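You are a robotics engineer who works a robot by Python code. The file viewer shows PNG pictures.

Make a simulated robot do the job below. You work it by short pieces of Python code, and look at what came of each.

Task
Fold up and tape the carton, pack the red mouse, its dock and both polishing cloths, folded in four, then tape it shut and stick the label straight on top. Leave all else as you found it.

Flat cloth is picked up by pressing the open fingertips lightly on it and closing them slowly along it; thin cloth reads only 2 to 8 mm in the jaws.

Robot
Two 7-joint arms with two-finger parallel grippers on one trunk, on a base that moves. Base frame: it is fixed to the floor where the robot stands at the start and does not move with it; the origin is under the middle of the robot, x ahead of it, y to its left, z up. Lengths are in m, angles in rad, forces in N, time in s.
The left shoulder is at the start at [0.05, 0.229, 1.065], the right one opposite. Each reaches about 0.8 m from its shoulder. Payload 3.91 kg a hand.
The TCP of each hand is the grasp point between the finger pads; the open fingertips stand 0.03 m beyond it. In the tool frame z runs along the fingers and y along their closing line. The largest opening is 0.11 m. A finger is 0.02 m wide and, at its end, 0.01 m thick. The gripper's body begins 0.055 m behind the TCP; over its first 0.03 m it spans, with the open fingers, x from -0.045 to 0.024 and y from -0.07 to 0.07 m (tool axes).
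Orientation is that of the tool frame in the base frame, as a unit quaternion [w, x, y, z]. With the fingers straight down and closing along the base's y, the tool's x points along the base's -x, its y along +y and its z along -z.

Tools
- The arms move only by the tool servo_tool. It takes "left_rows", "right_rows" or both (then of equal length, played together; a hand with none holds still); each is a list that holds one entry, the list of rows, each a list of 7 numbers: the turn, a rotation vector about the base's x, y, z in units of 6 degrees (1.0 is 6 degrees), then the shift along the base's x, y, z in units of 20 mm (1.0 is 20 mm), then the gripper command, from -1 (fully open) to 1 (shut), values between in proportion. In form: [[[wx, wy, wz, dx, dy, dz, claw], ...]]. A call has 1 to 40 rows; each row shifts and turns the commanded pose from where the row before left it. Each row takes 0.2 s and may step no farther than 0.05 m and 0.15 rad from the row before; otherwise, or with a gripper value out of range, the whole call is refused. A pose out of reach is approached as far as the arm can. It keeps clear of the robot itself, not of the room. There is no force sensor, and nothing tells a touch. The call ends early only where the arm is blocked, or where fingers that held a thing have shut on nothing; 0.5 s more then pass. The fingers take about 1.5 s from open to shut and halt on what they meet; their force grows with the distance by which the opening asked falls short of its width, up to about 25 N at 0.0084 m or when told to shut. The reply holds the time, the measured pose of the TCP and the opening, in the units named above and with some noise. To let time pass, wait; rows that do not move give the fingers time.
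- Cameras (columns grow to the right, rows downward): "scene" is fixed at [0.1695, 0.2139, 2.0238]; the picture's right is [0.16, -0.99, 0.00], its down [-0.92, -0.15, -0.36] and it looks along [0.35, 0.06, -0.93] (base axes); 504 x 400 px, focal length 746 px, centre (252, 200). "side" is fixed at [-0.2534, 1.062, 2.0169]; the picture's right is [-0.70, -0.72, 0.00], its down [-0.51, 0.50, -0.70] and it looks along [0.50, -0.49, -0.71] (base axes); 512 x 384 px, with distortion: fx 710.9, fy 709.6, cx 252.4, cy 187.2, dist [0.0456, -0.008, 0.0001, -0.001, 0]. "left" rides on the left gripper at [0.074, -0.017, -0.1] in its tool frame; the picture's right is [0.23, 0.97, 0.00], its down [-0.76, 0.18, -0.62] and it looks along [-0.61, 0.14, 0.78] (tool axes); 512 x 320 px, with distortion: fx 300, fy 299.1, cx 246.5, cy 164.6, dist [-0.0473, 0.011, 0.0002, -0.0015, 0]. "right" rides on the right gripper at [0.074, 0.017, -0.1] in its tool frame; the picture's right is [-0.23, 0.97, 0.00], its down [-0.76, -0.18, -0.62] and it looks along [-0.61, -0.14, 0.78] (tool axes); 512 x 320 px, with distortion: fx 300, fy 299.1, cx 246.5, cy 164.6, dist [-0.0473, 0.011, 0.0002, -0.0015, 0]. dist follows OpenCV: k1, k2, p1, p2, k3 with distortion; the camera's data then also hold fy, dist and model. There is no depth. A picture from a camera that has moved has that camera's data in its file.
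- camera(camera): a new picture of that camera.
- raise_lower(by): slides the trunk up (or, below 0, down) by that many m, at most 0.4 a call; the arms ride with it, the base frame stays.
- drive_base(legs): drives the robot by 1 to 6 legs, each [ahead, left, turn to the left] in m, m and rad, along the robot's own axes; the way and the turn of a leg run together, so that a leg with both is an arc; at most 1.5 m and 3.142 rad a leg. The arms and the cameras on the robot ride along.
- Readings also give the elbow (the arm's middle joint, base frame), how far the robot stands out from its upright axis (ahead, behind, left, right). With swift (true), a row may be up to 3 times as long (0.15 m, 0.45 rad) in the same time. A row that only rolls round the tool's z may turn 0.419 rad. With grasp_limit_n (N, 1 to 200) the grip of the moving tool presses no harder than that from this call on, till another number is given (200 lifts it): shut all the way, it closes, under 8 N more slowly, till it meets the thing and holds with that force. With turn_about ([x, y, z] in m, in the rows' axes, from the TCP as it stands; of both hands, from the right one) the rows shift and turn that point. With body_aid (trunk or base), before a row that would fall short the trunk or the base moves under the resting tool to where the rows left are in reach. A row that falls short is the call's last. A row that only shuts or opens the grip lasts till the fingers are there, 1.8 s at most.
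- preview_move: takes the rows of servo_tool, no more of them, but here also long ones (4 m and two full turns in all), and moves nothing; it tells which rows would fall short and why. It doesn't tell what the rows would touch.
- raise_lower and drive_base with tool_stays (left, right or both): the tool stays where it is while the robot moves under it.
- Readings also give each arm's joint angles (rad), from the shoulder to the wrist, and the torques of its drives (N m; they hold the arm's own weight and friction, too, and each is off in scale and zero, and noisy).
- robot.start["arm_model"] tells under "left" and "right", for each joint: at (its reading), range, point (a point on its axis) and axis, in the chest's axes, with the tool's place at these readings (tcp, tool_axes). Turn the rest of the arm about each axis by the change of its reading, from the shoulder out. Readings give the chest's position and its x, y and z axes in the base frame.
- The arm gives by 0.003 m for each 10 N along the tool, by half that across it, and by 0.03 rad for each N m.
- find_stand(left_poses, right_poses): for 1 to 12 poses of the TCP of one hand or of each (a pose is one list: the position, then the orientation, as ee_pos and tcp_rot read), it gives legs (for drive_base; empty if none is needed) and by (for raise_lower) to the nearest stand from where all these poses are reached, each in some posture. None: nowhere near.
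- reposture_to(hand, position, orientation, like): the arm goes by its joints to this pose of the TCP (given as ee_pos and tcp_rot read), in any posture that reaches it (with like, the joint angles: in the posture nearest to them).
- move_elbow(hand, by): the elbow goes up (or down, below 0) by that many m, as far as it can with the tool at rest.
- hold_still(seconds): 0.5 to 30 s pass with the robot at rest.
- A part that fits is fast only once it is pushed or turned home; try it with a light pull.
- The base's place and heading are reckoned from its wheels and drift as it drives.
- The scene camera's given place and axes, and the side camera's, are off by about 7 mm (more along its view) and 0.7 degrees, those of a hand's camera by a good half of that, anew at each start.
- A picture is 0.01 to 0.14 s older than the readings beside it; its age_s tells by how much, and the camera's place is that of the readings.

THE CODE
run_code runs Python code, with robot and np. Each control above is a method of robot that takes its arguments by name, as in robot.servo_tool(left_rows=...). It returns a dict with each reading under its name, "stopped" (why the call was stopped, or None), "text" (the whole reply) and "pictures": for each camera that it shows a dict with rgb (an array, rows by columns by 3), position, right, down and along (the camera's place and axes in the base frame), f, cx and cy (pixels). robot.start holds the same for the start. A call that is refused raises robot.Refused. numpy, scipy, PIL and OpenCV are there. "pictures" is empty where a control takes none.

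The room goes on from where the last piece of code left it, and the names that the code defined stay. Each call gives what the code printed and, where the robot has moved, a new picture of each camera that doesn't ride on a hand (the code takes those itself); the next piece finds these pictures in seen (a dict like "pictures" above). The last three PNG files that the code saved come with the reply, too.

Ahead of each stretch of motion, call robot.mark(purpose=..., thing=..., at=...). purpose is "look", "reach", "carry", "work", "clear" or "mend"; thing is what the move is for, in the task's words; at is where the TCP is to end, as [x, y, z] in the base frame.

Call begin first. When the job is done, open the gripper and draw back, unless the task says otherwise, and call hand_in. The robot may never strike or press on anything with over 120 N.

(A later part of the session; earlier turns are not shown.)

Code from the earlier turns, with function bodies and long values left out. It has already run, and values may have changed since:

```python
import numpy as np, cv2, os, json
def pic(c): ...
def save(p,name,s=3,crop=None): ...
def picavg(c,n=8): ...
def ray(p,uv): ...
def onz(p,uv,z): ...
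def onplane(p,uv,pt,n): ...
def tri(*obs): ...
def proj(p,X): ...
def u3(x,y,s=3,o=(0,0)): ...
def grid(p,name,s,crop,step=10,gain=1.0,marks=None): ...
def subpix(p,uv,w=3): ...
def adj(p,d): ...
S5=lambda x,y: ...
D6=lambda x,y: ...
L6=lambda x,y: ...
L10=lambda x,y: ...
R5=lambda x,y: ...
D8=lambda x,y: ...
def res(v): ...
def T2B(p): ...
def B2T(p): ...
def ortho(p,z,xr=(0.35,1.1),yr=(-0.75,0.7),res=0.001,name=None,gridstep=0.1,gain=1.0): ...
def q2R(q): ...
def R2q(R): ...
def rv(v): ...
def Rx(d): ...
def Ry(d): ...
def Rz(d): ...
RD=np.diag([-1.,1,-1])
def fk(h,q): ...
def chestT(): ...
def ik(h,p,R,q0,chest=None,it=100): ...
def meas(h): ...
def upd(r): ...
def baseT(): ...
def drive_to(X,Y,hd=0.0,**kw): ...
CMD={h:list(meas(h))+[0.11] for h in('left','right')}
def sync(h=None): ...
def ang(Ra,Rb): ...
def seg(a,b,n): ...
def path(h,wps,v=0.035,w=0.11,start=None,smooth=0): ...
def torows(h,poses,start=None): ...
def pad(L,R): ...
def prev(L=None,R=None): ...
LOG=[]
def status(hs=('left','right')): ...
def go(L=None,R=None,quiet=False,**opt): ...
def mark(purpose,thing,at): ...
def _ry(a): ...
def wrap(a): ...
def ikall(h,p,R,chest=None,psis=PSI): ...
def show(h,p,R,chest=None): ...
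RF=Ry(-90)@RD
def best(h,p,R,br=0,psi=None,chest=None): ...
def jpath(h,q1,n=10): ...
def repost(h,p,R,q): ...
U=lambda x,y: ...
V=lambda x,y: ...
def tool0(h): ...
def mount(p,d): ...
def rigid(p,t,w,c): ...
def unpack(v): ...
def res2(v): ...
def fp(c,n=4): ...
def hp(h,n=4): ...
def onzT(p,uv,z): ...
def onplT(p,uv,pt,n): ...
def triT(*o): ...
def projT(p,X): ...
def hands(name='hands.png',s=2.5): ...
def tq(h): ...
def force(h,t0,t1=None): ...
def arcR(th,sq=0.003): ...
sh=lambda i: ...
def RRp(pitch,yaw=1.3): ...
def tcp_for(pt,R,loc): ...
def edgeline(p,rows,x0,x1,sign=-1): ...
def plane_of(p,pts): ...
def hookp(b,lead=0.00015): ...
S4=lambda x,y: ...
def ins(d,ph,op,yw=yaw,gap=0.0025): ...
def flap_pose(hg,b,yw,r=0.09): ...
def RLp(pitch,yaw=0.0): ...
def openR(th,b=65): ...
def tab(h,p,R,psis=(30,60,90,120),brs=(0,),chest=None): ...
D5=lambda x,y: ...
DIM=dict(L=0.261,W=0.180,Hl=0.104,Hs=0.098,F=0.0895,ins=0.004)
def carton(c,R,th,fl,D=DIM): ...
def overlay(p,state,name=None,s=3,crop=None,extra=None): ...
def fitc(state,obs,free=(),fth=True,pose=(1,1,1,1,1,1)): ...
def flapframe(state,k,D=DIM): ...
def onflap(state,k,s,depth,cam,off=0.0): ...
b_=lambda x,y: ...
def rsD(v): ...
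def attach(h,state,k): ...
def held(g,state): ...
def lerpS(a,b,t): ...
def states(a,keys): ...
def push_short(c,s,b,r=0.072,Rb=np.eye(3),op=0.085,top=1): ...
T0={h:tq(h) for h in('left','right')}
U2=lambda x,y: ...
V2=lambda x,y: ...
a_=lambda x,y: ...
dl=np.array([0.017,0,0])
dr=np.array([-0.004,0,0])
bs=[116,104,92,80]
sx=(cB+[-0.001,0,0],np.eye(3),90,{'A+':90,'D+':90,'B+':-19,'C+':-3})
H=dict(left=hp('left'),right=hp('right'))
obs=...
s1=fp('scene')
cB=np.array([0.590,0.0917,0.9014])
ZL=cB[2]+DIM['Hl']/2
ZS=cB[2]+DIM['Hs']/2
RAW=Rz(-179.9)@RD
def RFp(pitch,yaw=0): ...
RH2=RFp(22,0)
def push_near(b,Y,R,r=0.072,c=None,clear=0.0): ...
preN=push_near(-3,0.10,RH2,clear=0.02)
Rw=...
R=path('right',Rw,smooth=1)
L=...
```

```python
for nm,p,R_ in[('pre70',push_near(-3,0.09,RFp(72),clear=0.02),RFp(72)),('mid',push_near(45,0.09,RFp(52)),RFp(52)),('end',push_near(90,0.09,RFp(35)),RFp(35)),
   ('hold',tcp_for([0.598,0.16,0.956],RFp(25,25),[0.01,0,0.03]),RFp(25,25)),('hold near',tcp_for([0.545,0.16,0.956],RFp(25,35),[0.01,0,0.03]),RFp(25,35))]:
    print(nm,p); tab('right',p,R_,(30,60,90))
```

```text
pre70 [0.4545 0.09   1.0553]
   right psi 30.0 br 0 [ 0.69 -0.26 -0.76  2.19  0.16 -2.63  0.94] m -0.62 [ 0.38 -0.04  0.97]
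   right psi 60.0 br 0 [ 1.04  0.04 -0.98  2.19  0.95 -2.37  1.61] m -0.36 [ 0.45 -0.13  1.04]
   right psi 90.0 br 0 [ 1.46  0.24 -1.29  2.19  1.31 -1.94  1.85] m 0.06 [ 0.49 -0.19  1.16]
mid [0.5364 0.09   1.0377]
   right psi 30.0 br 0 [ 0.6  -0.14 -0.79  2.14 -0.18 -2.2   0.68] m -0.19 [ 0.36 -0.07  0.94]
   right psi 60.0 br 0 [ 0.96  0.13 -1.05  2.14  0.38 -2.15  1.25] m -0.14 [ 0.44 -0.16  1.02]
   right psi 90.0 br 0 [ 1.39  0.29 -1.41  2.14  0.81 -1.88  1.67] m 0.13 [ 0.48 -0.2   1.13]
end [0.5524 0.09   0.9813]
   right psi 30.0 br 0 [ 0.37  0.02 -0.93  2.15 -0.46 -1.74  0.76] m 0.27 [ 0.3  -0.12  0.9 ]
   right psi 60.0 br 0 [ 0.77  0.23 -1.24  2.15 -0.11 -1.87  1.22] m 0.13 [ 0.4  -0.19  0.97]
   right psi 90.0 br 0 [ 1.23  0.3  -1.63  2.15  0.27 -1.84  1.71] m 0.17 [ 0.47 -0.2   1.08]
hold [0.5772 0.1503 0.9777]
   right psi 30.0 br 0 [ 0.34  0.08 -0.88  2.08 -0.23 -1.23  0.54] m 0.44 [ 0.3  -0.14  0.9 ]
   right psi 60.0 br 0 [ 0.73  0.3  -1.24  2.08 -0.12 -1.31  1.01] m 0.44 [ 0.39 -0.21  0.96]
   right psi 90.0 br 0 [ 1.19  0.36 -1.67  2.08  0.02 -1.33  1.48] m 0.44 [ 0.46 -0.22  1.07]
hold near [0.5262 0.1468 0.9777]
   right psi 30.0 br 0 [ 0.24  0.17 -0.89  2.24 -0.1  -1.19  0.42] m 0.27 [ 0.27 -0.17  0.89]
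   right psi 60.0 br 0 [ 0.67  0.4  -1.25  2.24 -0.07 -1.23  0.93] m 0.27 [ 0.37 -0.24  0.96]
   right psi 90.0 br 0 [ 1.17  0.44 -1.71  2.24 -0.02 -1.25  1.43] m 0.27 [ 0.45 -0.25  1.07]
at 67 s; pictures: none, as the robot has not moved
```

```python
preN=push_near(-3,0.09,RFp(75),clear=0.018)
Rw=[([0.585,0.012,1.085],None,0.06,2),([0.53,0.0,1.10],Ry(-5)@Rz(55)@RD,0.06,5),([0.465,0.04,1.095],Ry(-12)@Rz(15)@RD,0.06,6),([0.452,0.08,1.075],RFp(75),0.06,3),(preN,RFp(75),0.06,2)]
R=path('right',Rw,smooth=1)
zf=ZS+0.002+0.03
L2=path('left',[([0.625,cB[1],1.02],RAW,0.108,1),([0.625,cB[1],zf+0.02],RAW,0.102,2),([0.625,cB[1],zf-0.004],RAW,0.10,2)],start=L[-1])
R2=path('right',[(None,None,None,5)]+[(push_near(b,0.09,RFp(ph)),RFp(ph),0.06,1) for b,ph in((-3,75),(3,74),(11,71),(21,66),(32,60),(43,54),(54,48),(65,43),(75,39),(83,36),(88,35))],start=R[-1])
print(max(ang(R[i][1],R[i+1][1]) for i in range(len(R)-1)),len(L),len(R))
prev(L+L2,R+R2)
```

```text
0.12337478622048652 18 18
every row is in reach
at 67 s; pictures: scene, side
```

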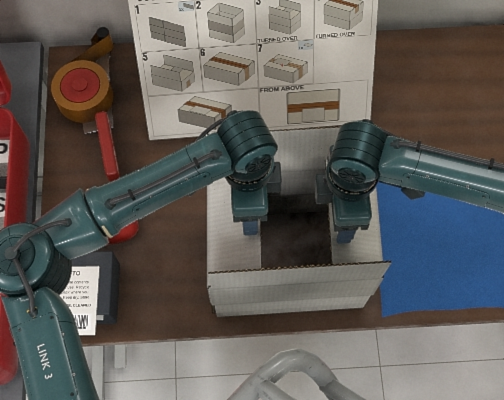

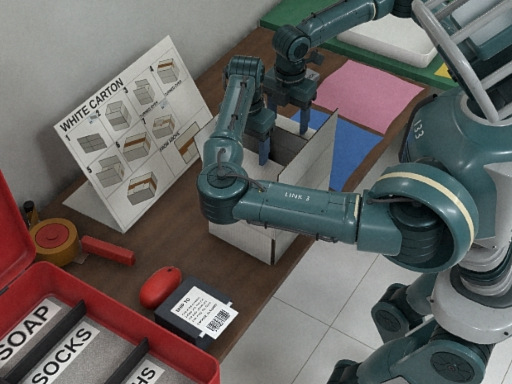

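```python
mark('reach','carton flaps',L[-1][0]); go(L,R)
T0={h:tq(h) for h in('left','right')}
mark('work','carton flaps',L2[-1][0]); go(L2,None); print(force('left',T0['left']))
sx=(cB,np.eye(3),90,{'A+':93,'D+':93,'B+':-19,'C+':-3})
s1=fp('scene'); overlay(s1,sx,'a.png',4,(170,100,430,330));
H=dict(left=hp('left'),right=hp('right'))
save(np.vstack([overlay(H[h],sx,None,2) for h in H]),'hands.png',1)
```

```text
t 71.5 chest z 1.1843
left p [0.6246 0.0909 1.0315] err mm [-0.4 -0.8 -0.5] deg 0.3 w 0.11 q [1.571, 0.154, -1.45, 1.316, 1.543, -1.691, -1.986] elb [0.49 0.35 1.19]
right p [0.458  0.0903 1.0552] err mm [ 0.1  0.3 -0.1] deg 0.2 w 0.0598 q [2.016, 0.276, -1.751, 2.152, 1.653, -1.372, 1.862] elb [ 0.46 -0.2   1.31]
t 73.0 chest z 1.1849
left p [0.6247 0.0909 0.9792] err mm [-0.3 -0.8  1. ] deg 0.2 w 0.1015 q [1.499, 0.161, -1.518, 1.325, 1.492, -1.595, -1.986] elb [0.48 0.36 1.16]
[-0.055   0.3886  4.6841]
at 73 s; pictures: scene, side, a.png, hands.png
```

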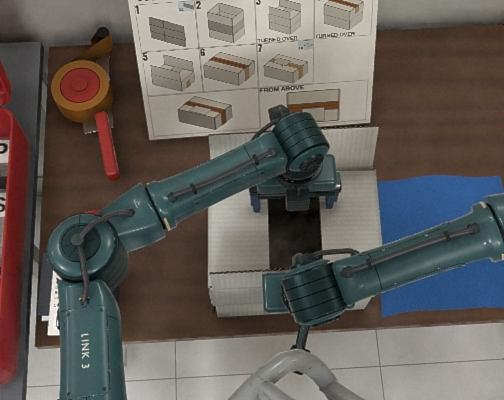

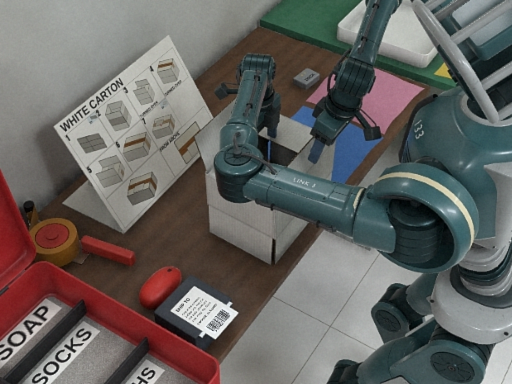

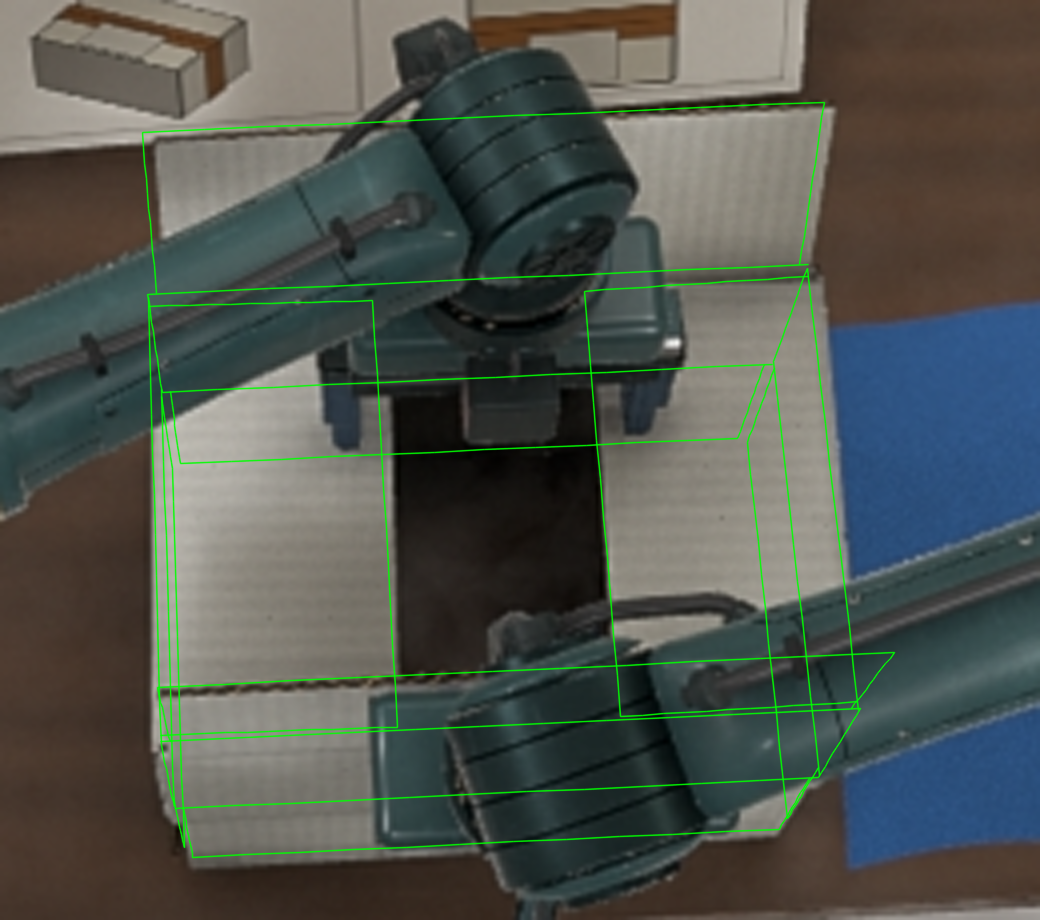

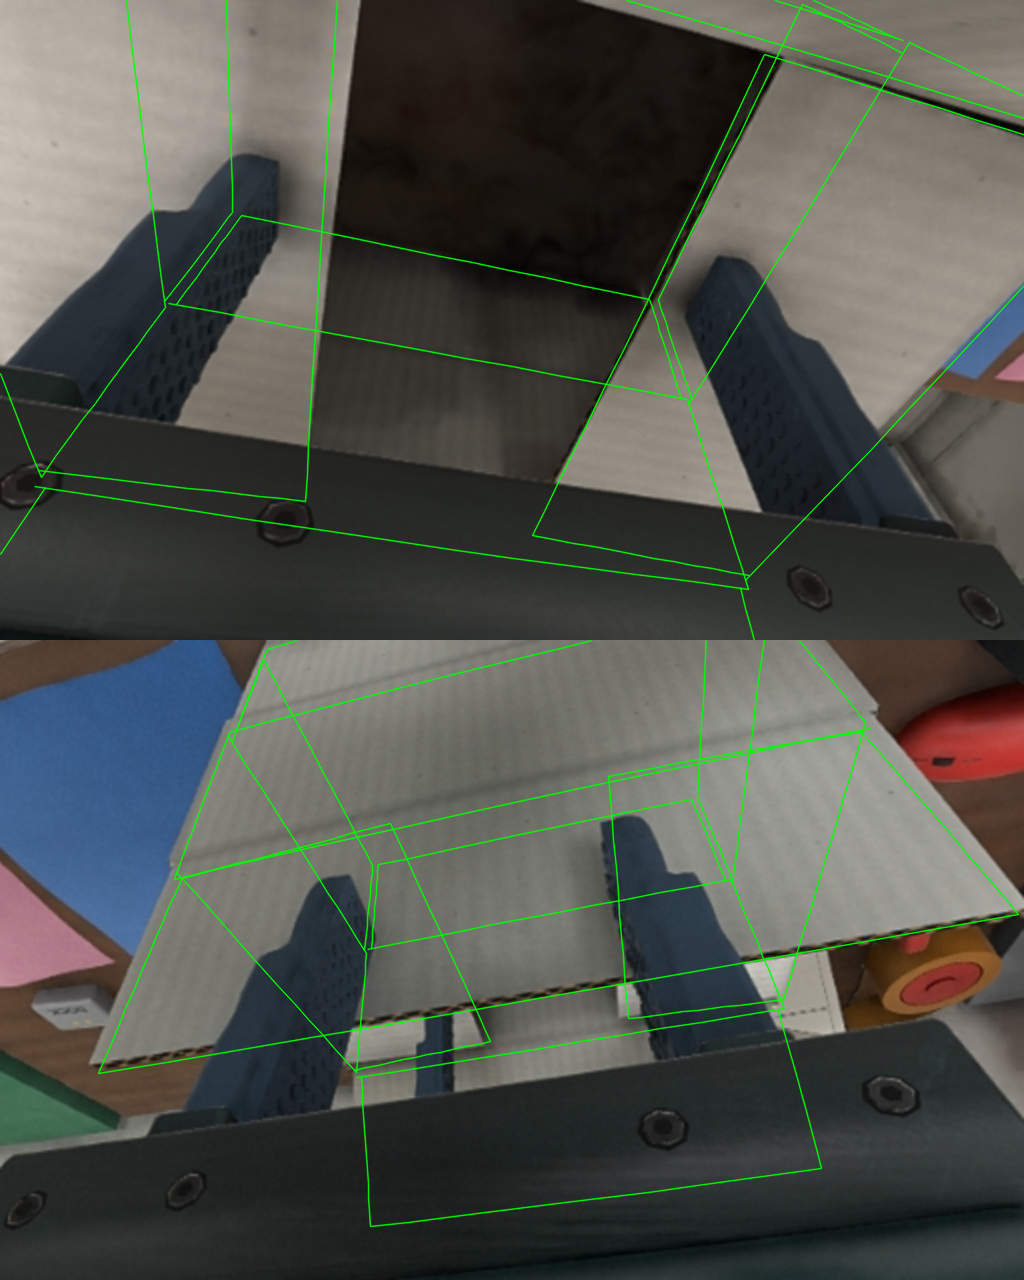

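```python
a_=lambda x,y:u3(x,y,4,(170,100))
obs=[(s1,'C+At',a_(158,692)),(s1,'C-At',a_(190,866)),(s1,'C-Dt',a_(779,835)),(s1,'B+At',a_(153,141)),(s1,'B+Dt',a_(835,104)),(s1,'B+Dh',a_(812,268)),(H['right'],'C+Dt',V2(93,1065)),(H['right'],'C+Dw',V2(172,862)),(H['right'],'C+Aw',V2(876,712)),(H['left'],'D+Bt',U2(783,64))]
st=fitc(sx,obs,free=('B+','C+'),pose=(1,1,0,0,0,1))
cB=st[0].copy()
R2=path('right',[(push_near(b,0.09,RFp(ph)),RFp(ph),0.06,1) for b,ph in((-3,75),(3,74),(11,71),(21,66),(32,60),(43,54))])
mark('work','carton flap',R2[-1][0]); go(None,R2); status(['left'])
for h in T0: print(force(h,T0[h]))
sx=(cB,st[1],st[2],{'A+':92,'D+':92,'B+':-19,'C+':43})
d1=fp('side'); overlay(d1,sx,'a.png',5,(170,60,400,290));
H=dict(left=hp('left'),right=hp('right'))
save(np.vstack([overlay(H[h],sx,None,2) for h in H]),'hands.png',1)
```

```text
c [0.5857 0.0899 0.9014] rot [0.  0.  0.3] th 87.9 {'A+': 93, 'D+': 93, 'B+': np.float64(-20.4), 'C+': np.float64(-2.7)} res [2.1 0.4 0.8 0.6 0.5 1.  1.1 4.5 0.9 0.2]
t 74.5 chest z 1.1854
right p [0.5284 0.0905 1.0418] err mm [-1.8  0.5  1.1] deg 0.4 w 0.0598 q [2.023, 0.232, -1.915, 2.149, 1.211, -1.349, 1.993] elb [ 0.46 -0.18  1.31]
left p [0.6257 0.0913 0.9806] err mm [ 0.7 -0.4  2.5] deg 0.6 w 0.0988 q [1.499, 0.168, -1.517, 1.332, 1.485, -1.587, -1.988] elb [0.48 0.36 1.16]
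[4.0023 0.2158 4.8877]
[-6.1401  0.2206  1.5911]
at 75 s; pictures: scene, side, a.png, hands.png
```

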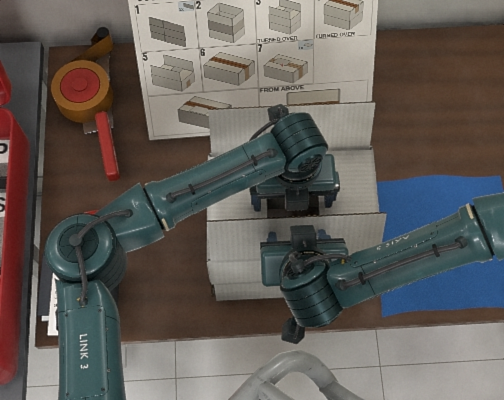

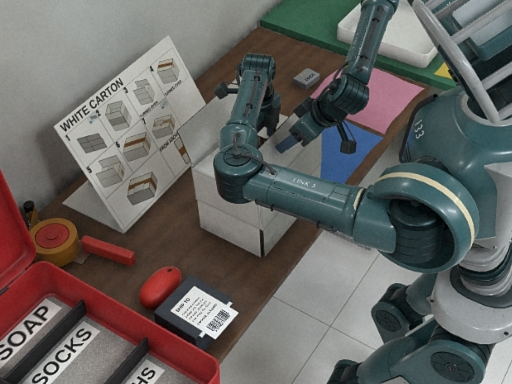

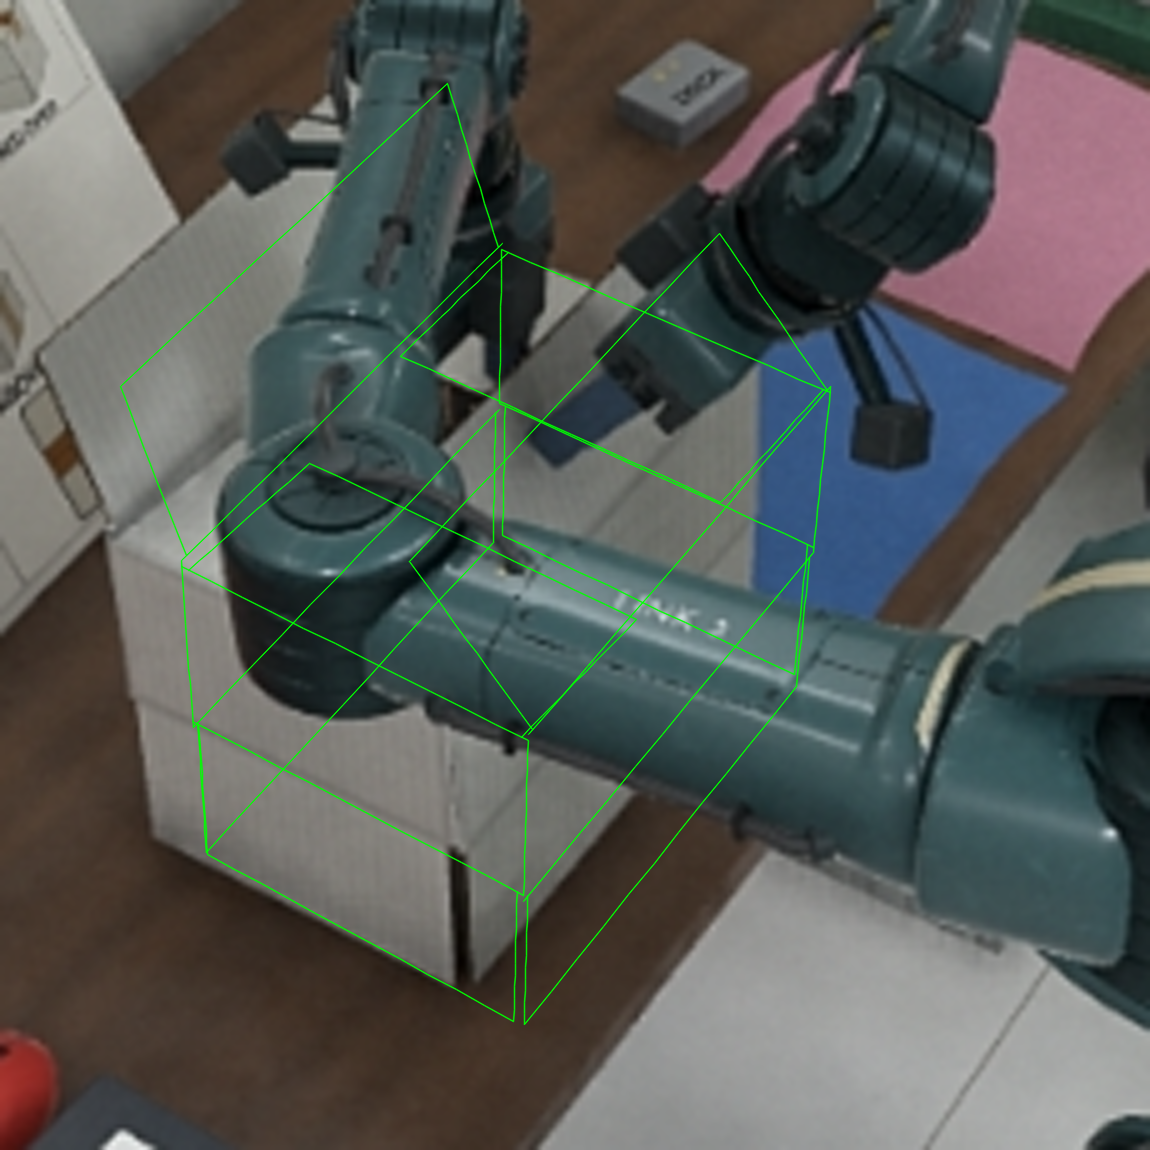

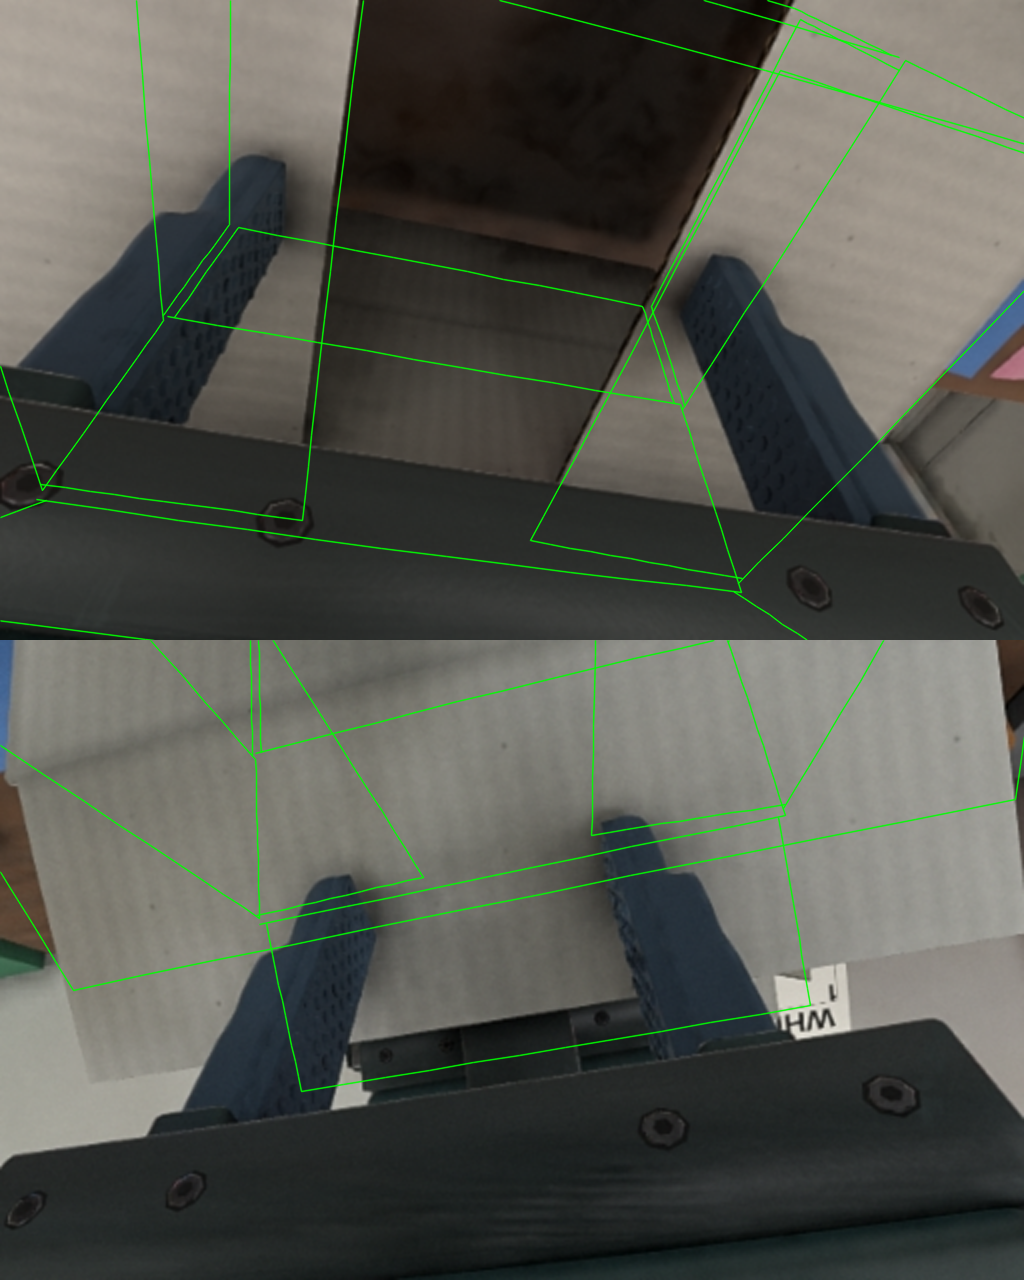

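```python
s1=fp('scene'); b_=lambda x,y:u3(x,y,5,(170,60))
obs=[(d1,'C-At',b_(476,982)),(d1,'A-Ct',b_(458,985)),(d1,'A-Bt',b_(155,838)),(d1,'B+At',b_(40,352)),(d1,'A+Bw',b_(110,537)),(H['right'],'C+Dt',V2(92,1082)),(H['right'],'C+Dw',V2(8,778)),
(s1,'C+At',subpix(s1,(207.5,221),2)),(s1,'C+Dt',subpix(s1,(386,213),2)),(s1,'B+At',(210,109)),(s1,'B+Dt',(374,102))]
st=fitc((cB+[0.035,0,0],st[1],st[2],{'A+':92,'D+':92,'B+':-20,'C+':25}),obs,free=('C+',))
overlay(s1,st,'a.png',5,(170,80,430,320)); overlay(d1,st,'b.png',5,(170,60,400,290));
P,_=carton(*st); print({k:P[k] for k in('C+Ah','C+Dh','C+At','C-At','B-At','B+At','B+Dt')})
```

```text
c [0.6193 0.092  0.9058] rot [ 1.1  4.1 -0.1] th 88.1 {'A+': 92, 'D+': 92, 'B+': -20, 'C+': np.float64(17.9)} res [1.5 0.5 0.8 0.9 0.6 1.2 1.7 0.5 0.7 2.  2.3]
{'C+Ah': array([0.533 , 0.2214, 0.967 ]), 'C+Dh': array([ 0.5322, -0.033 ,  0.9622]), 'C+At': array([0.5662, 0.2197, 1.0494]), 'C-At': array([0.5192, 0.2251, 0.7738]), 'B-At': array([0.7001, 0.2187, 0.7607]), 'B+At': array([0.7501, 0.2133, 1.0351]), 'B+Dt': array([ 0.7493, -0.041 ,  1.0303])}
at 75 s; pictures: a.png, b.png
```

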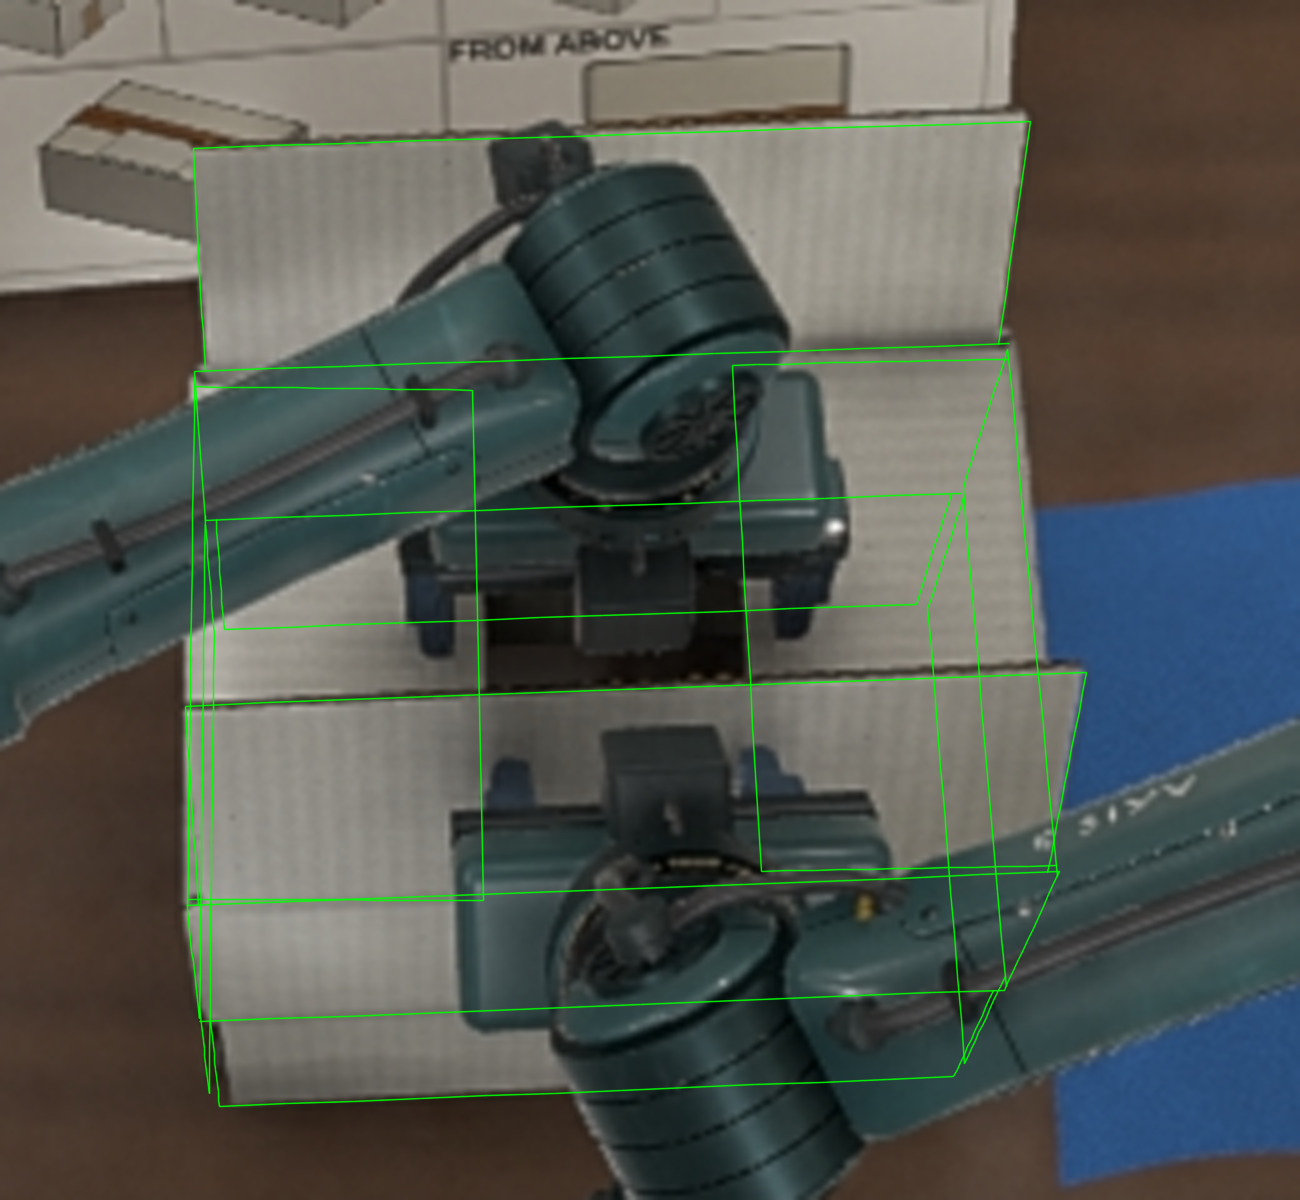

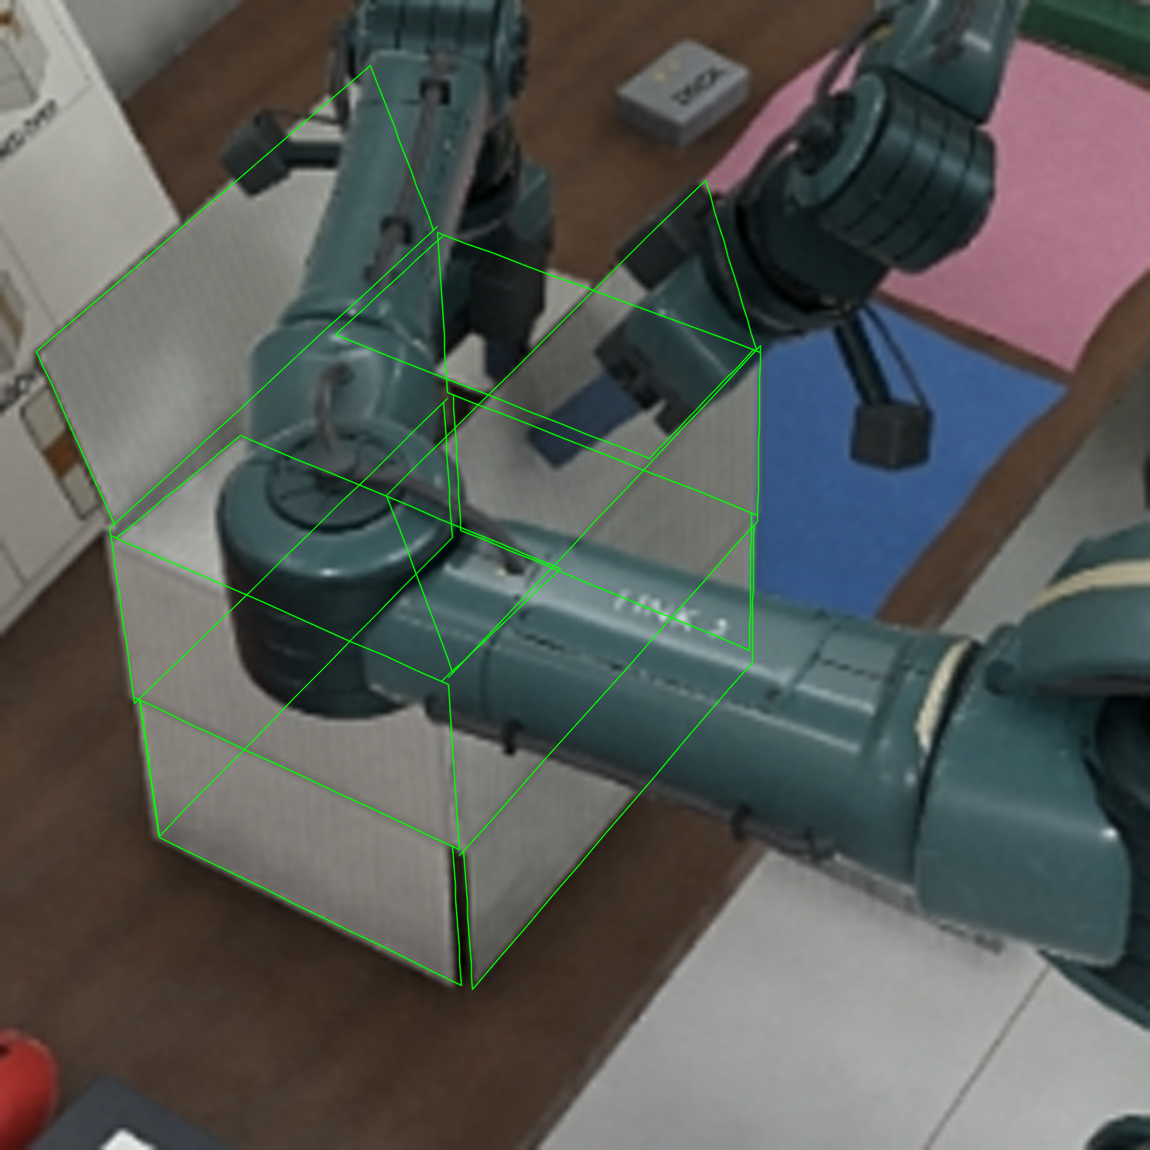

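```python
cB=np.array([0.6095,0.091,0.9014])
def near2(b,ph,back=0.001): return (push_near(b,0.09,RFp(ph),r=0.0426)-[back,0,0] if b>=ph else tcp_for(np.array([cB[0]-DIM['W']/2-back,0.09,ZL])+0.0626*np.array([np.sin(np.radians(b)),0,np.cos(np.radians(b))])+0.002*np.array([-np.cos(np.radians(b)),0,np.sin(np.radians(b))]),RFp(ph),[-0.01,0,0.03]),RFp(ph),0.06,1)
c0=CMD['right'][0].copy(); w=near2(37,54); print(c0,w[0])
R=path('right',[(w[0],None,None,3),near2(45,53),near2(53,52),near2(62,48)])
mark('work','carton flap',R[-1][0]); go(None,R); status(['left'])
for h in T0: print(force(h,T0[h]))
sx=(cB,np.eye(3),88,{'A+':92,'D+':92,'B+':-20,'C+':62})
s1,d1=fp('scene'),fp('side'); overlay(s1,sx,'a.png',4,(170,80,430,320)); overlay(d1,sx,'b.png',4,(170,60,400,290));
```

```text
[0.5302 0.09   1.0407] [0.5281 0.09   1.0235]
t 76.3 chest z 1.1854
right p [0.5402 0.0909 1.0051] err mm [-1.6  0.9  0.4] deg 0.3 w 0.0598 q [1.946, 0.175, -2.018, 2.149, 0.993, -1.374, 2.115] elb [ 0.47 -0.17  1.29]
left p [0.6254 0.0914 0.9797] err mm [ 0.4 -0.3  1.6] deg 0.5 w 0.0988 q [1.499, 0.166, -1.517, 1.33, 1.487, -1.588, -1.988] elb [0.49 0.36 1.16]
[4.4432 0.4151 4.4111]
[-6.0519  0.2537 -0.9547]
at 76 s; pictures: scene, side, a.png, b.png
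```

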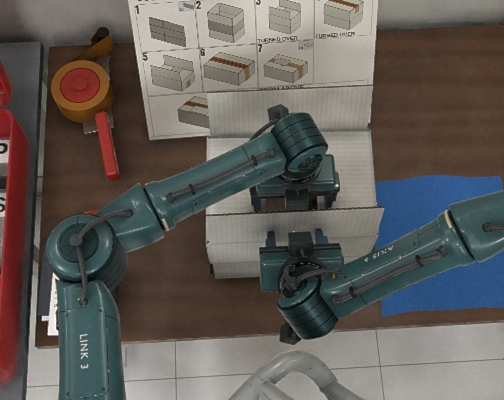

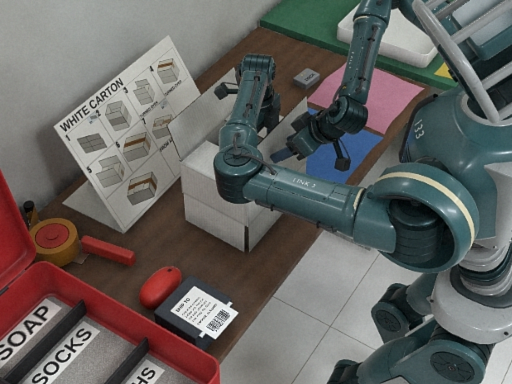

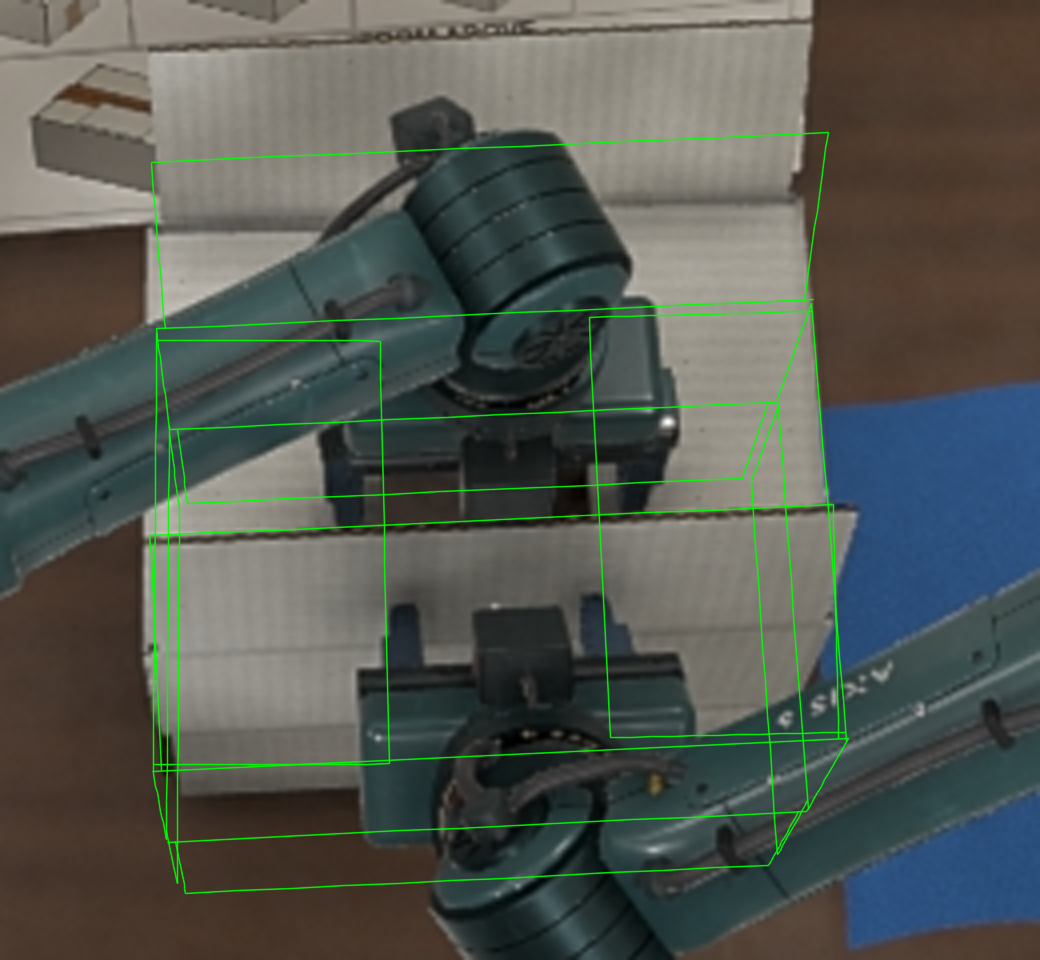

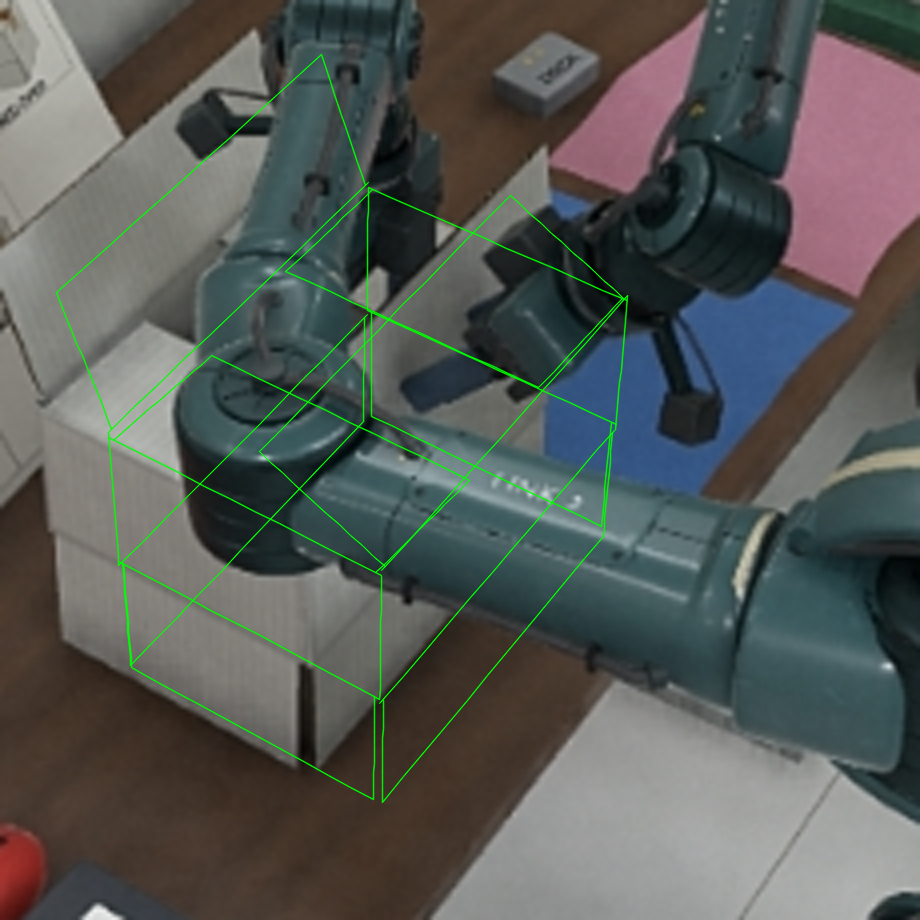

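```python
preN=push_near(-3,0.09,RFp(75),clear=0.018,c=np.array([0.60,0.09,0.9014]))
R=path('right',[([0.515,0.09,1.02],RFp(54),0.06,2),([0.475,0.09,1.06],RFp(72),0.06,4)])
L=path('left',[(None,None,None,3),([0.628,0.091,1.005],None,0.104,1),([0.645,0.091,1.035],None,0.11,1),([0.69,0.091,1.04],None,0.11,2)])
mark('mend','carton flaps',L[-1][0]); go(L,R)
s1,d1=fp('scene'),fp('side'); save(s1,'a.png',5,(170,70,430,310)); H=dict(left=hp('left'),right=hp('right'))
save(np.vstack([H[h]['rgb'] for h in H]),'hands.png',2)
```

```text
t 78.1 chest z 1.1862
left p [0.6899 0.0909 1.0407] err mm [-0.1 -0.1  0.7] deg 0.4 w 0.11 q [1.599, 0.009, -1.449, 0.904, 1.522, -1.686, -2.253] elb [0.49 0.31 1.2 ]
right p [0.4747 0.0908 1.0604] err mm [-0.3  0.8  0.4] deg 0.2 w 0.0598 q [2.011, 0.281, -1.754, 2.135, 1.593, -1.384, 1.847] elb [ 0.46 -0.2   1.31]
at 78 s; pictures: scene, side, a.png, hands.png
```

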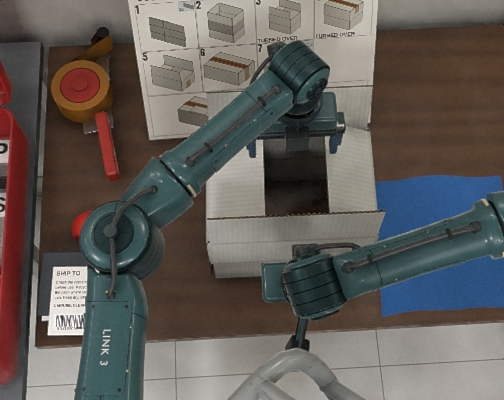

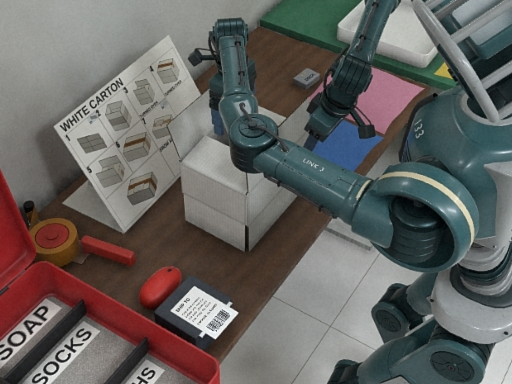

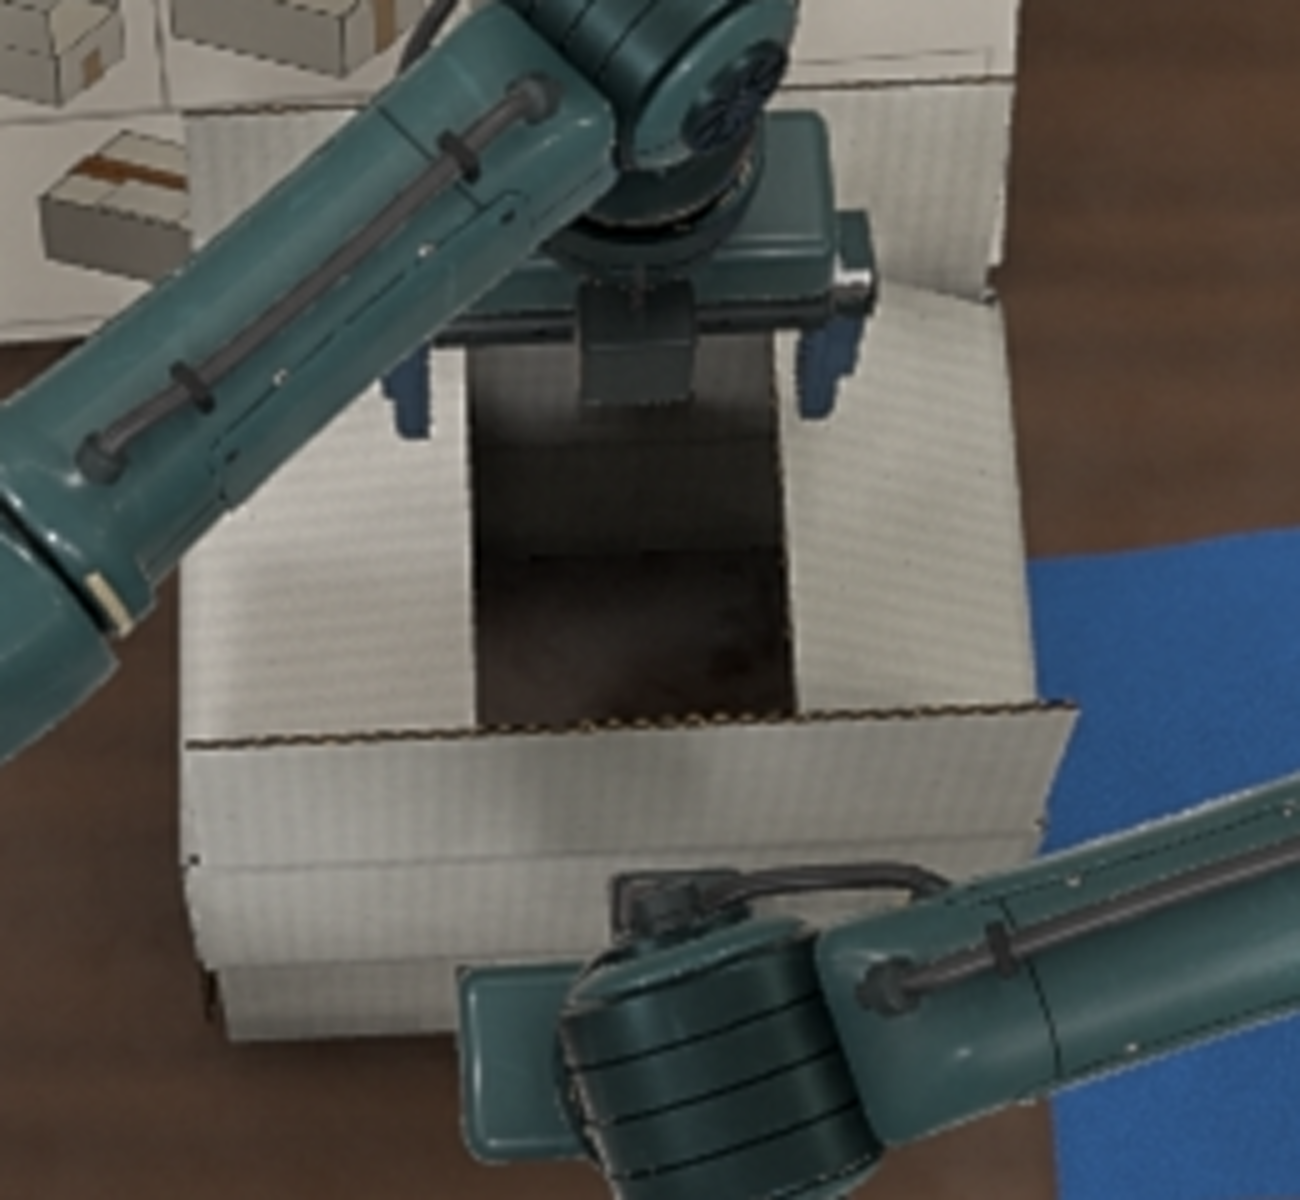

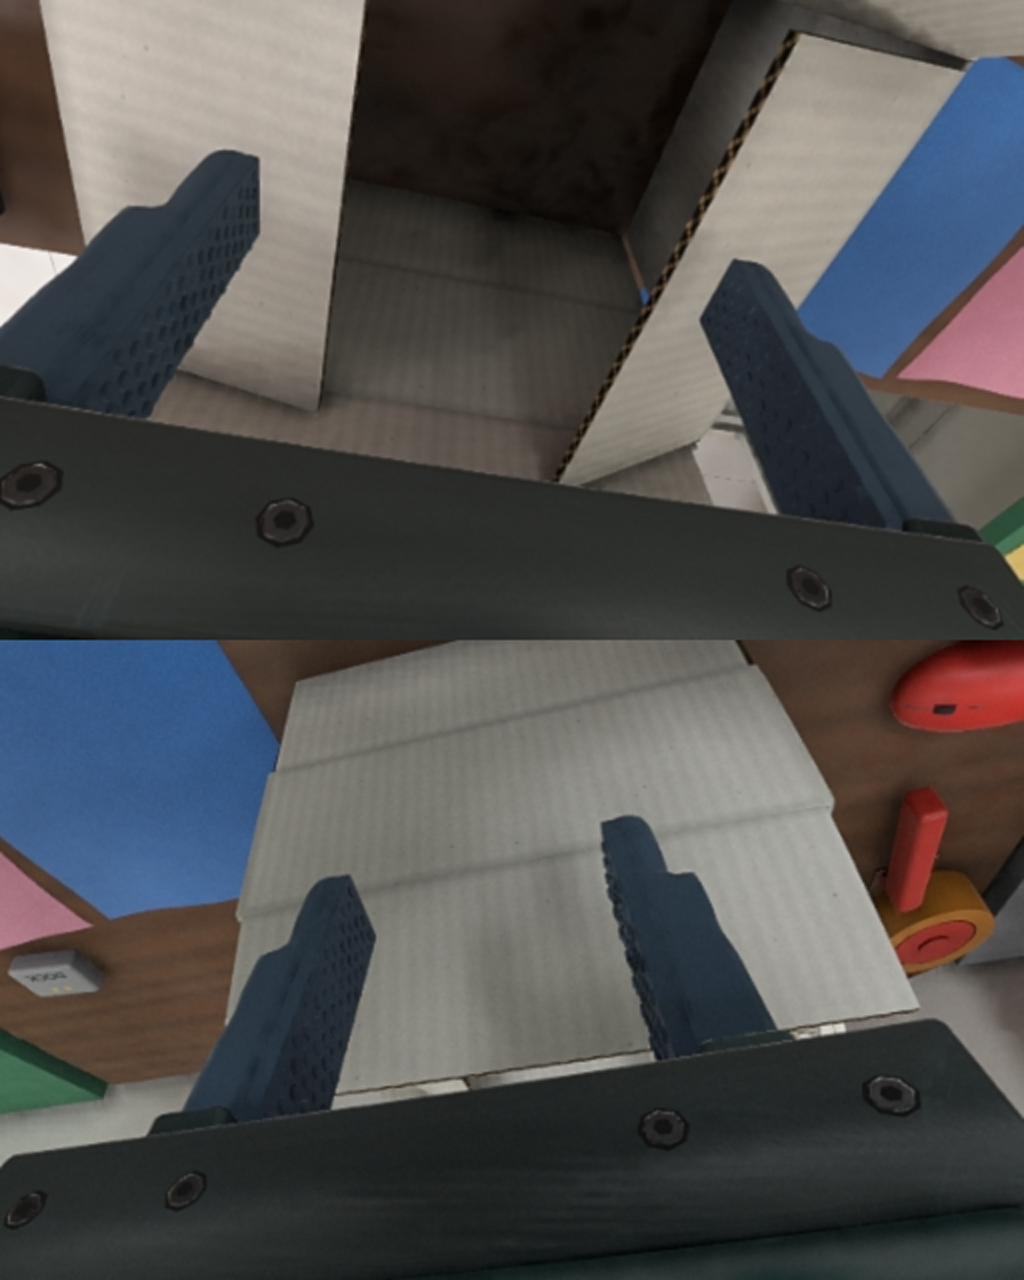

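```python
a_=lambda x,y:u3(x,y,5,(170,70))
obs=[(s1,'C+At',a_(187,745)),(s1,'C+Dt',a_(1079,706)),(s1,'C-At',a_(229,1039)),(s1,'B+At',a_(184,114)),(s1,'B+Dt',a_(1011,78)),
(H['left'],'D+Bt',U2(793,34)),(H['left'],'A+Ct',U2(319,409)),(H['left'],'D+Bh',U2(966,68)),(H['right'],'C+At',V2(919,1008)),(H['right'],'C+Aw',V2(834,804)),(H['right'],'C+Dw',V2(237,919)),(H['right'],'C-Dt',V2(296,682))]
st=fitc((np.array([0.66,0.091,0.9014]),np.eye(3),88,{'A+':65,'D+':65,'B+':-20,'C+':0}),obs,free=('A+','B+','C+','D+'),pose=(1,1,0,0,0,1))
```

```text
c [0.6561 0.0927 0.9014] rot [0. 0. 0.] th 88.9 {'A+': np.float64(81.1), 'D+': np.float64(61.6), 'B+': np.float64(-20.3), 'C+': np.float64(4.7)} res [1.8 1.3 0.8 2.2 0.9 0.8 2.1 4.3 1.6 1.8 4.1 3.6]
at 78 s; pictures: none, as the robot has not moved
```

```python
cB=st[0].copy()
L=path('left',[([0.70,cB[1],1.025],RAW,0.11,1),([0.70,cB[1],0.99],RAW,0.104,2),([0.70,cB[1],0.959],RAW,0.102,3),([0.695,cB[1],0.959],RAW,0.102,1),([0.655,cB[1],0.959],RAW,0.102,4),([0.65,cB[1],0.959],RAW,0.102,1)])
T0={h:tq(h) for h in('left','right')}
mark('mend','carton',L[-1][0]); go(L,None); print(force('left',T0['left']))
cB=cB-[0.05,0,0]
sx=(cB,np.eye(3),89,{'A+':106,'D+':106,'B+':-20,'C+':5})
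s1,d1=fp('scene'),fp('side'); overlay(s1,sx,'a.png',4,(170,80,430,320)); H=dict(left=hp('left'),right=hp('right'))
save(np.vstack([overlay(H[h],sx,None,2) for h in H]),'hands.png',1)
```

```text
t 80.8 chest z 1.1854
left p [0.6498 0.0929 0.9604] err mm [-0.2  0.2  1.4] deg 0.4 w 0.1017 q [1.464, 0.124, -1.518, 1.194, 1.456, -1.564, -2.075] elb [0.49 0.34 1.15]
[ 2.2036 -0.454   4.4013]
at 81 s; pictures: scene, side, a.png, hands.png
```

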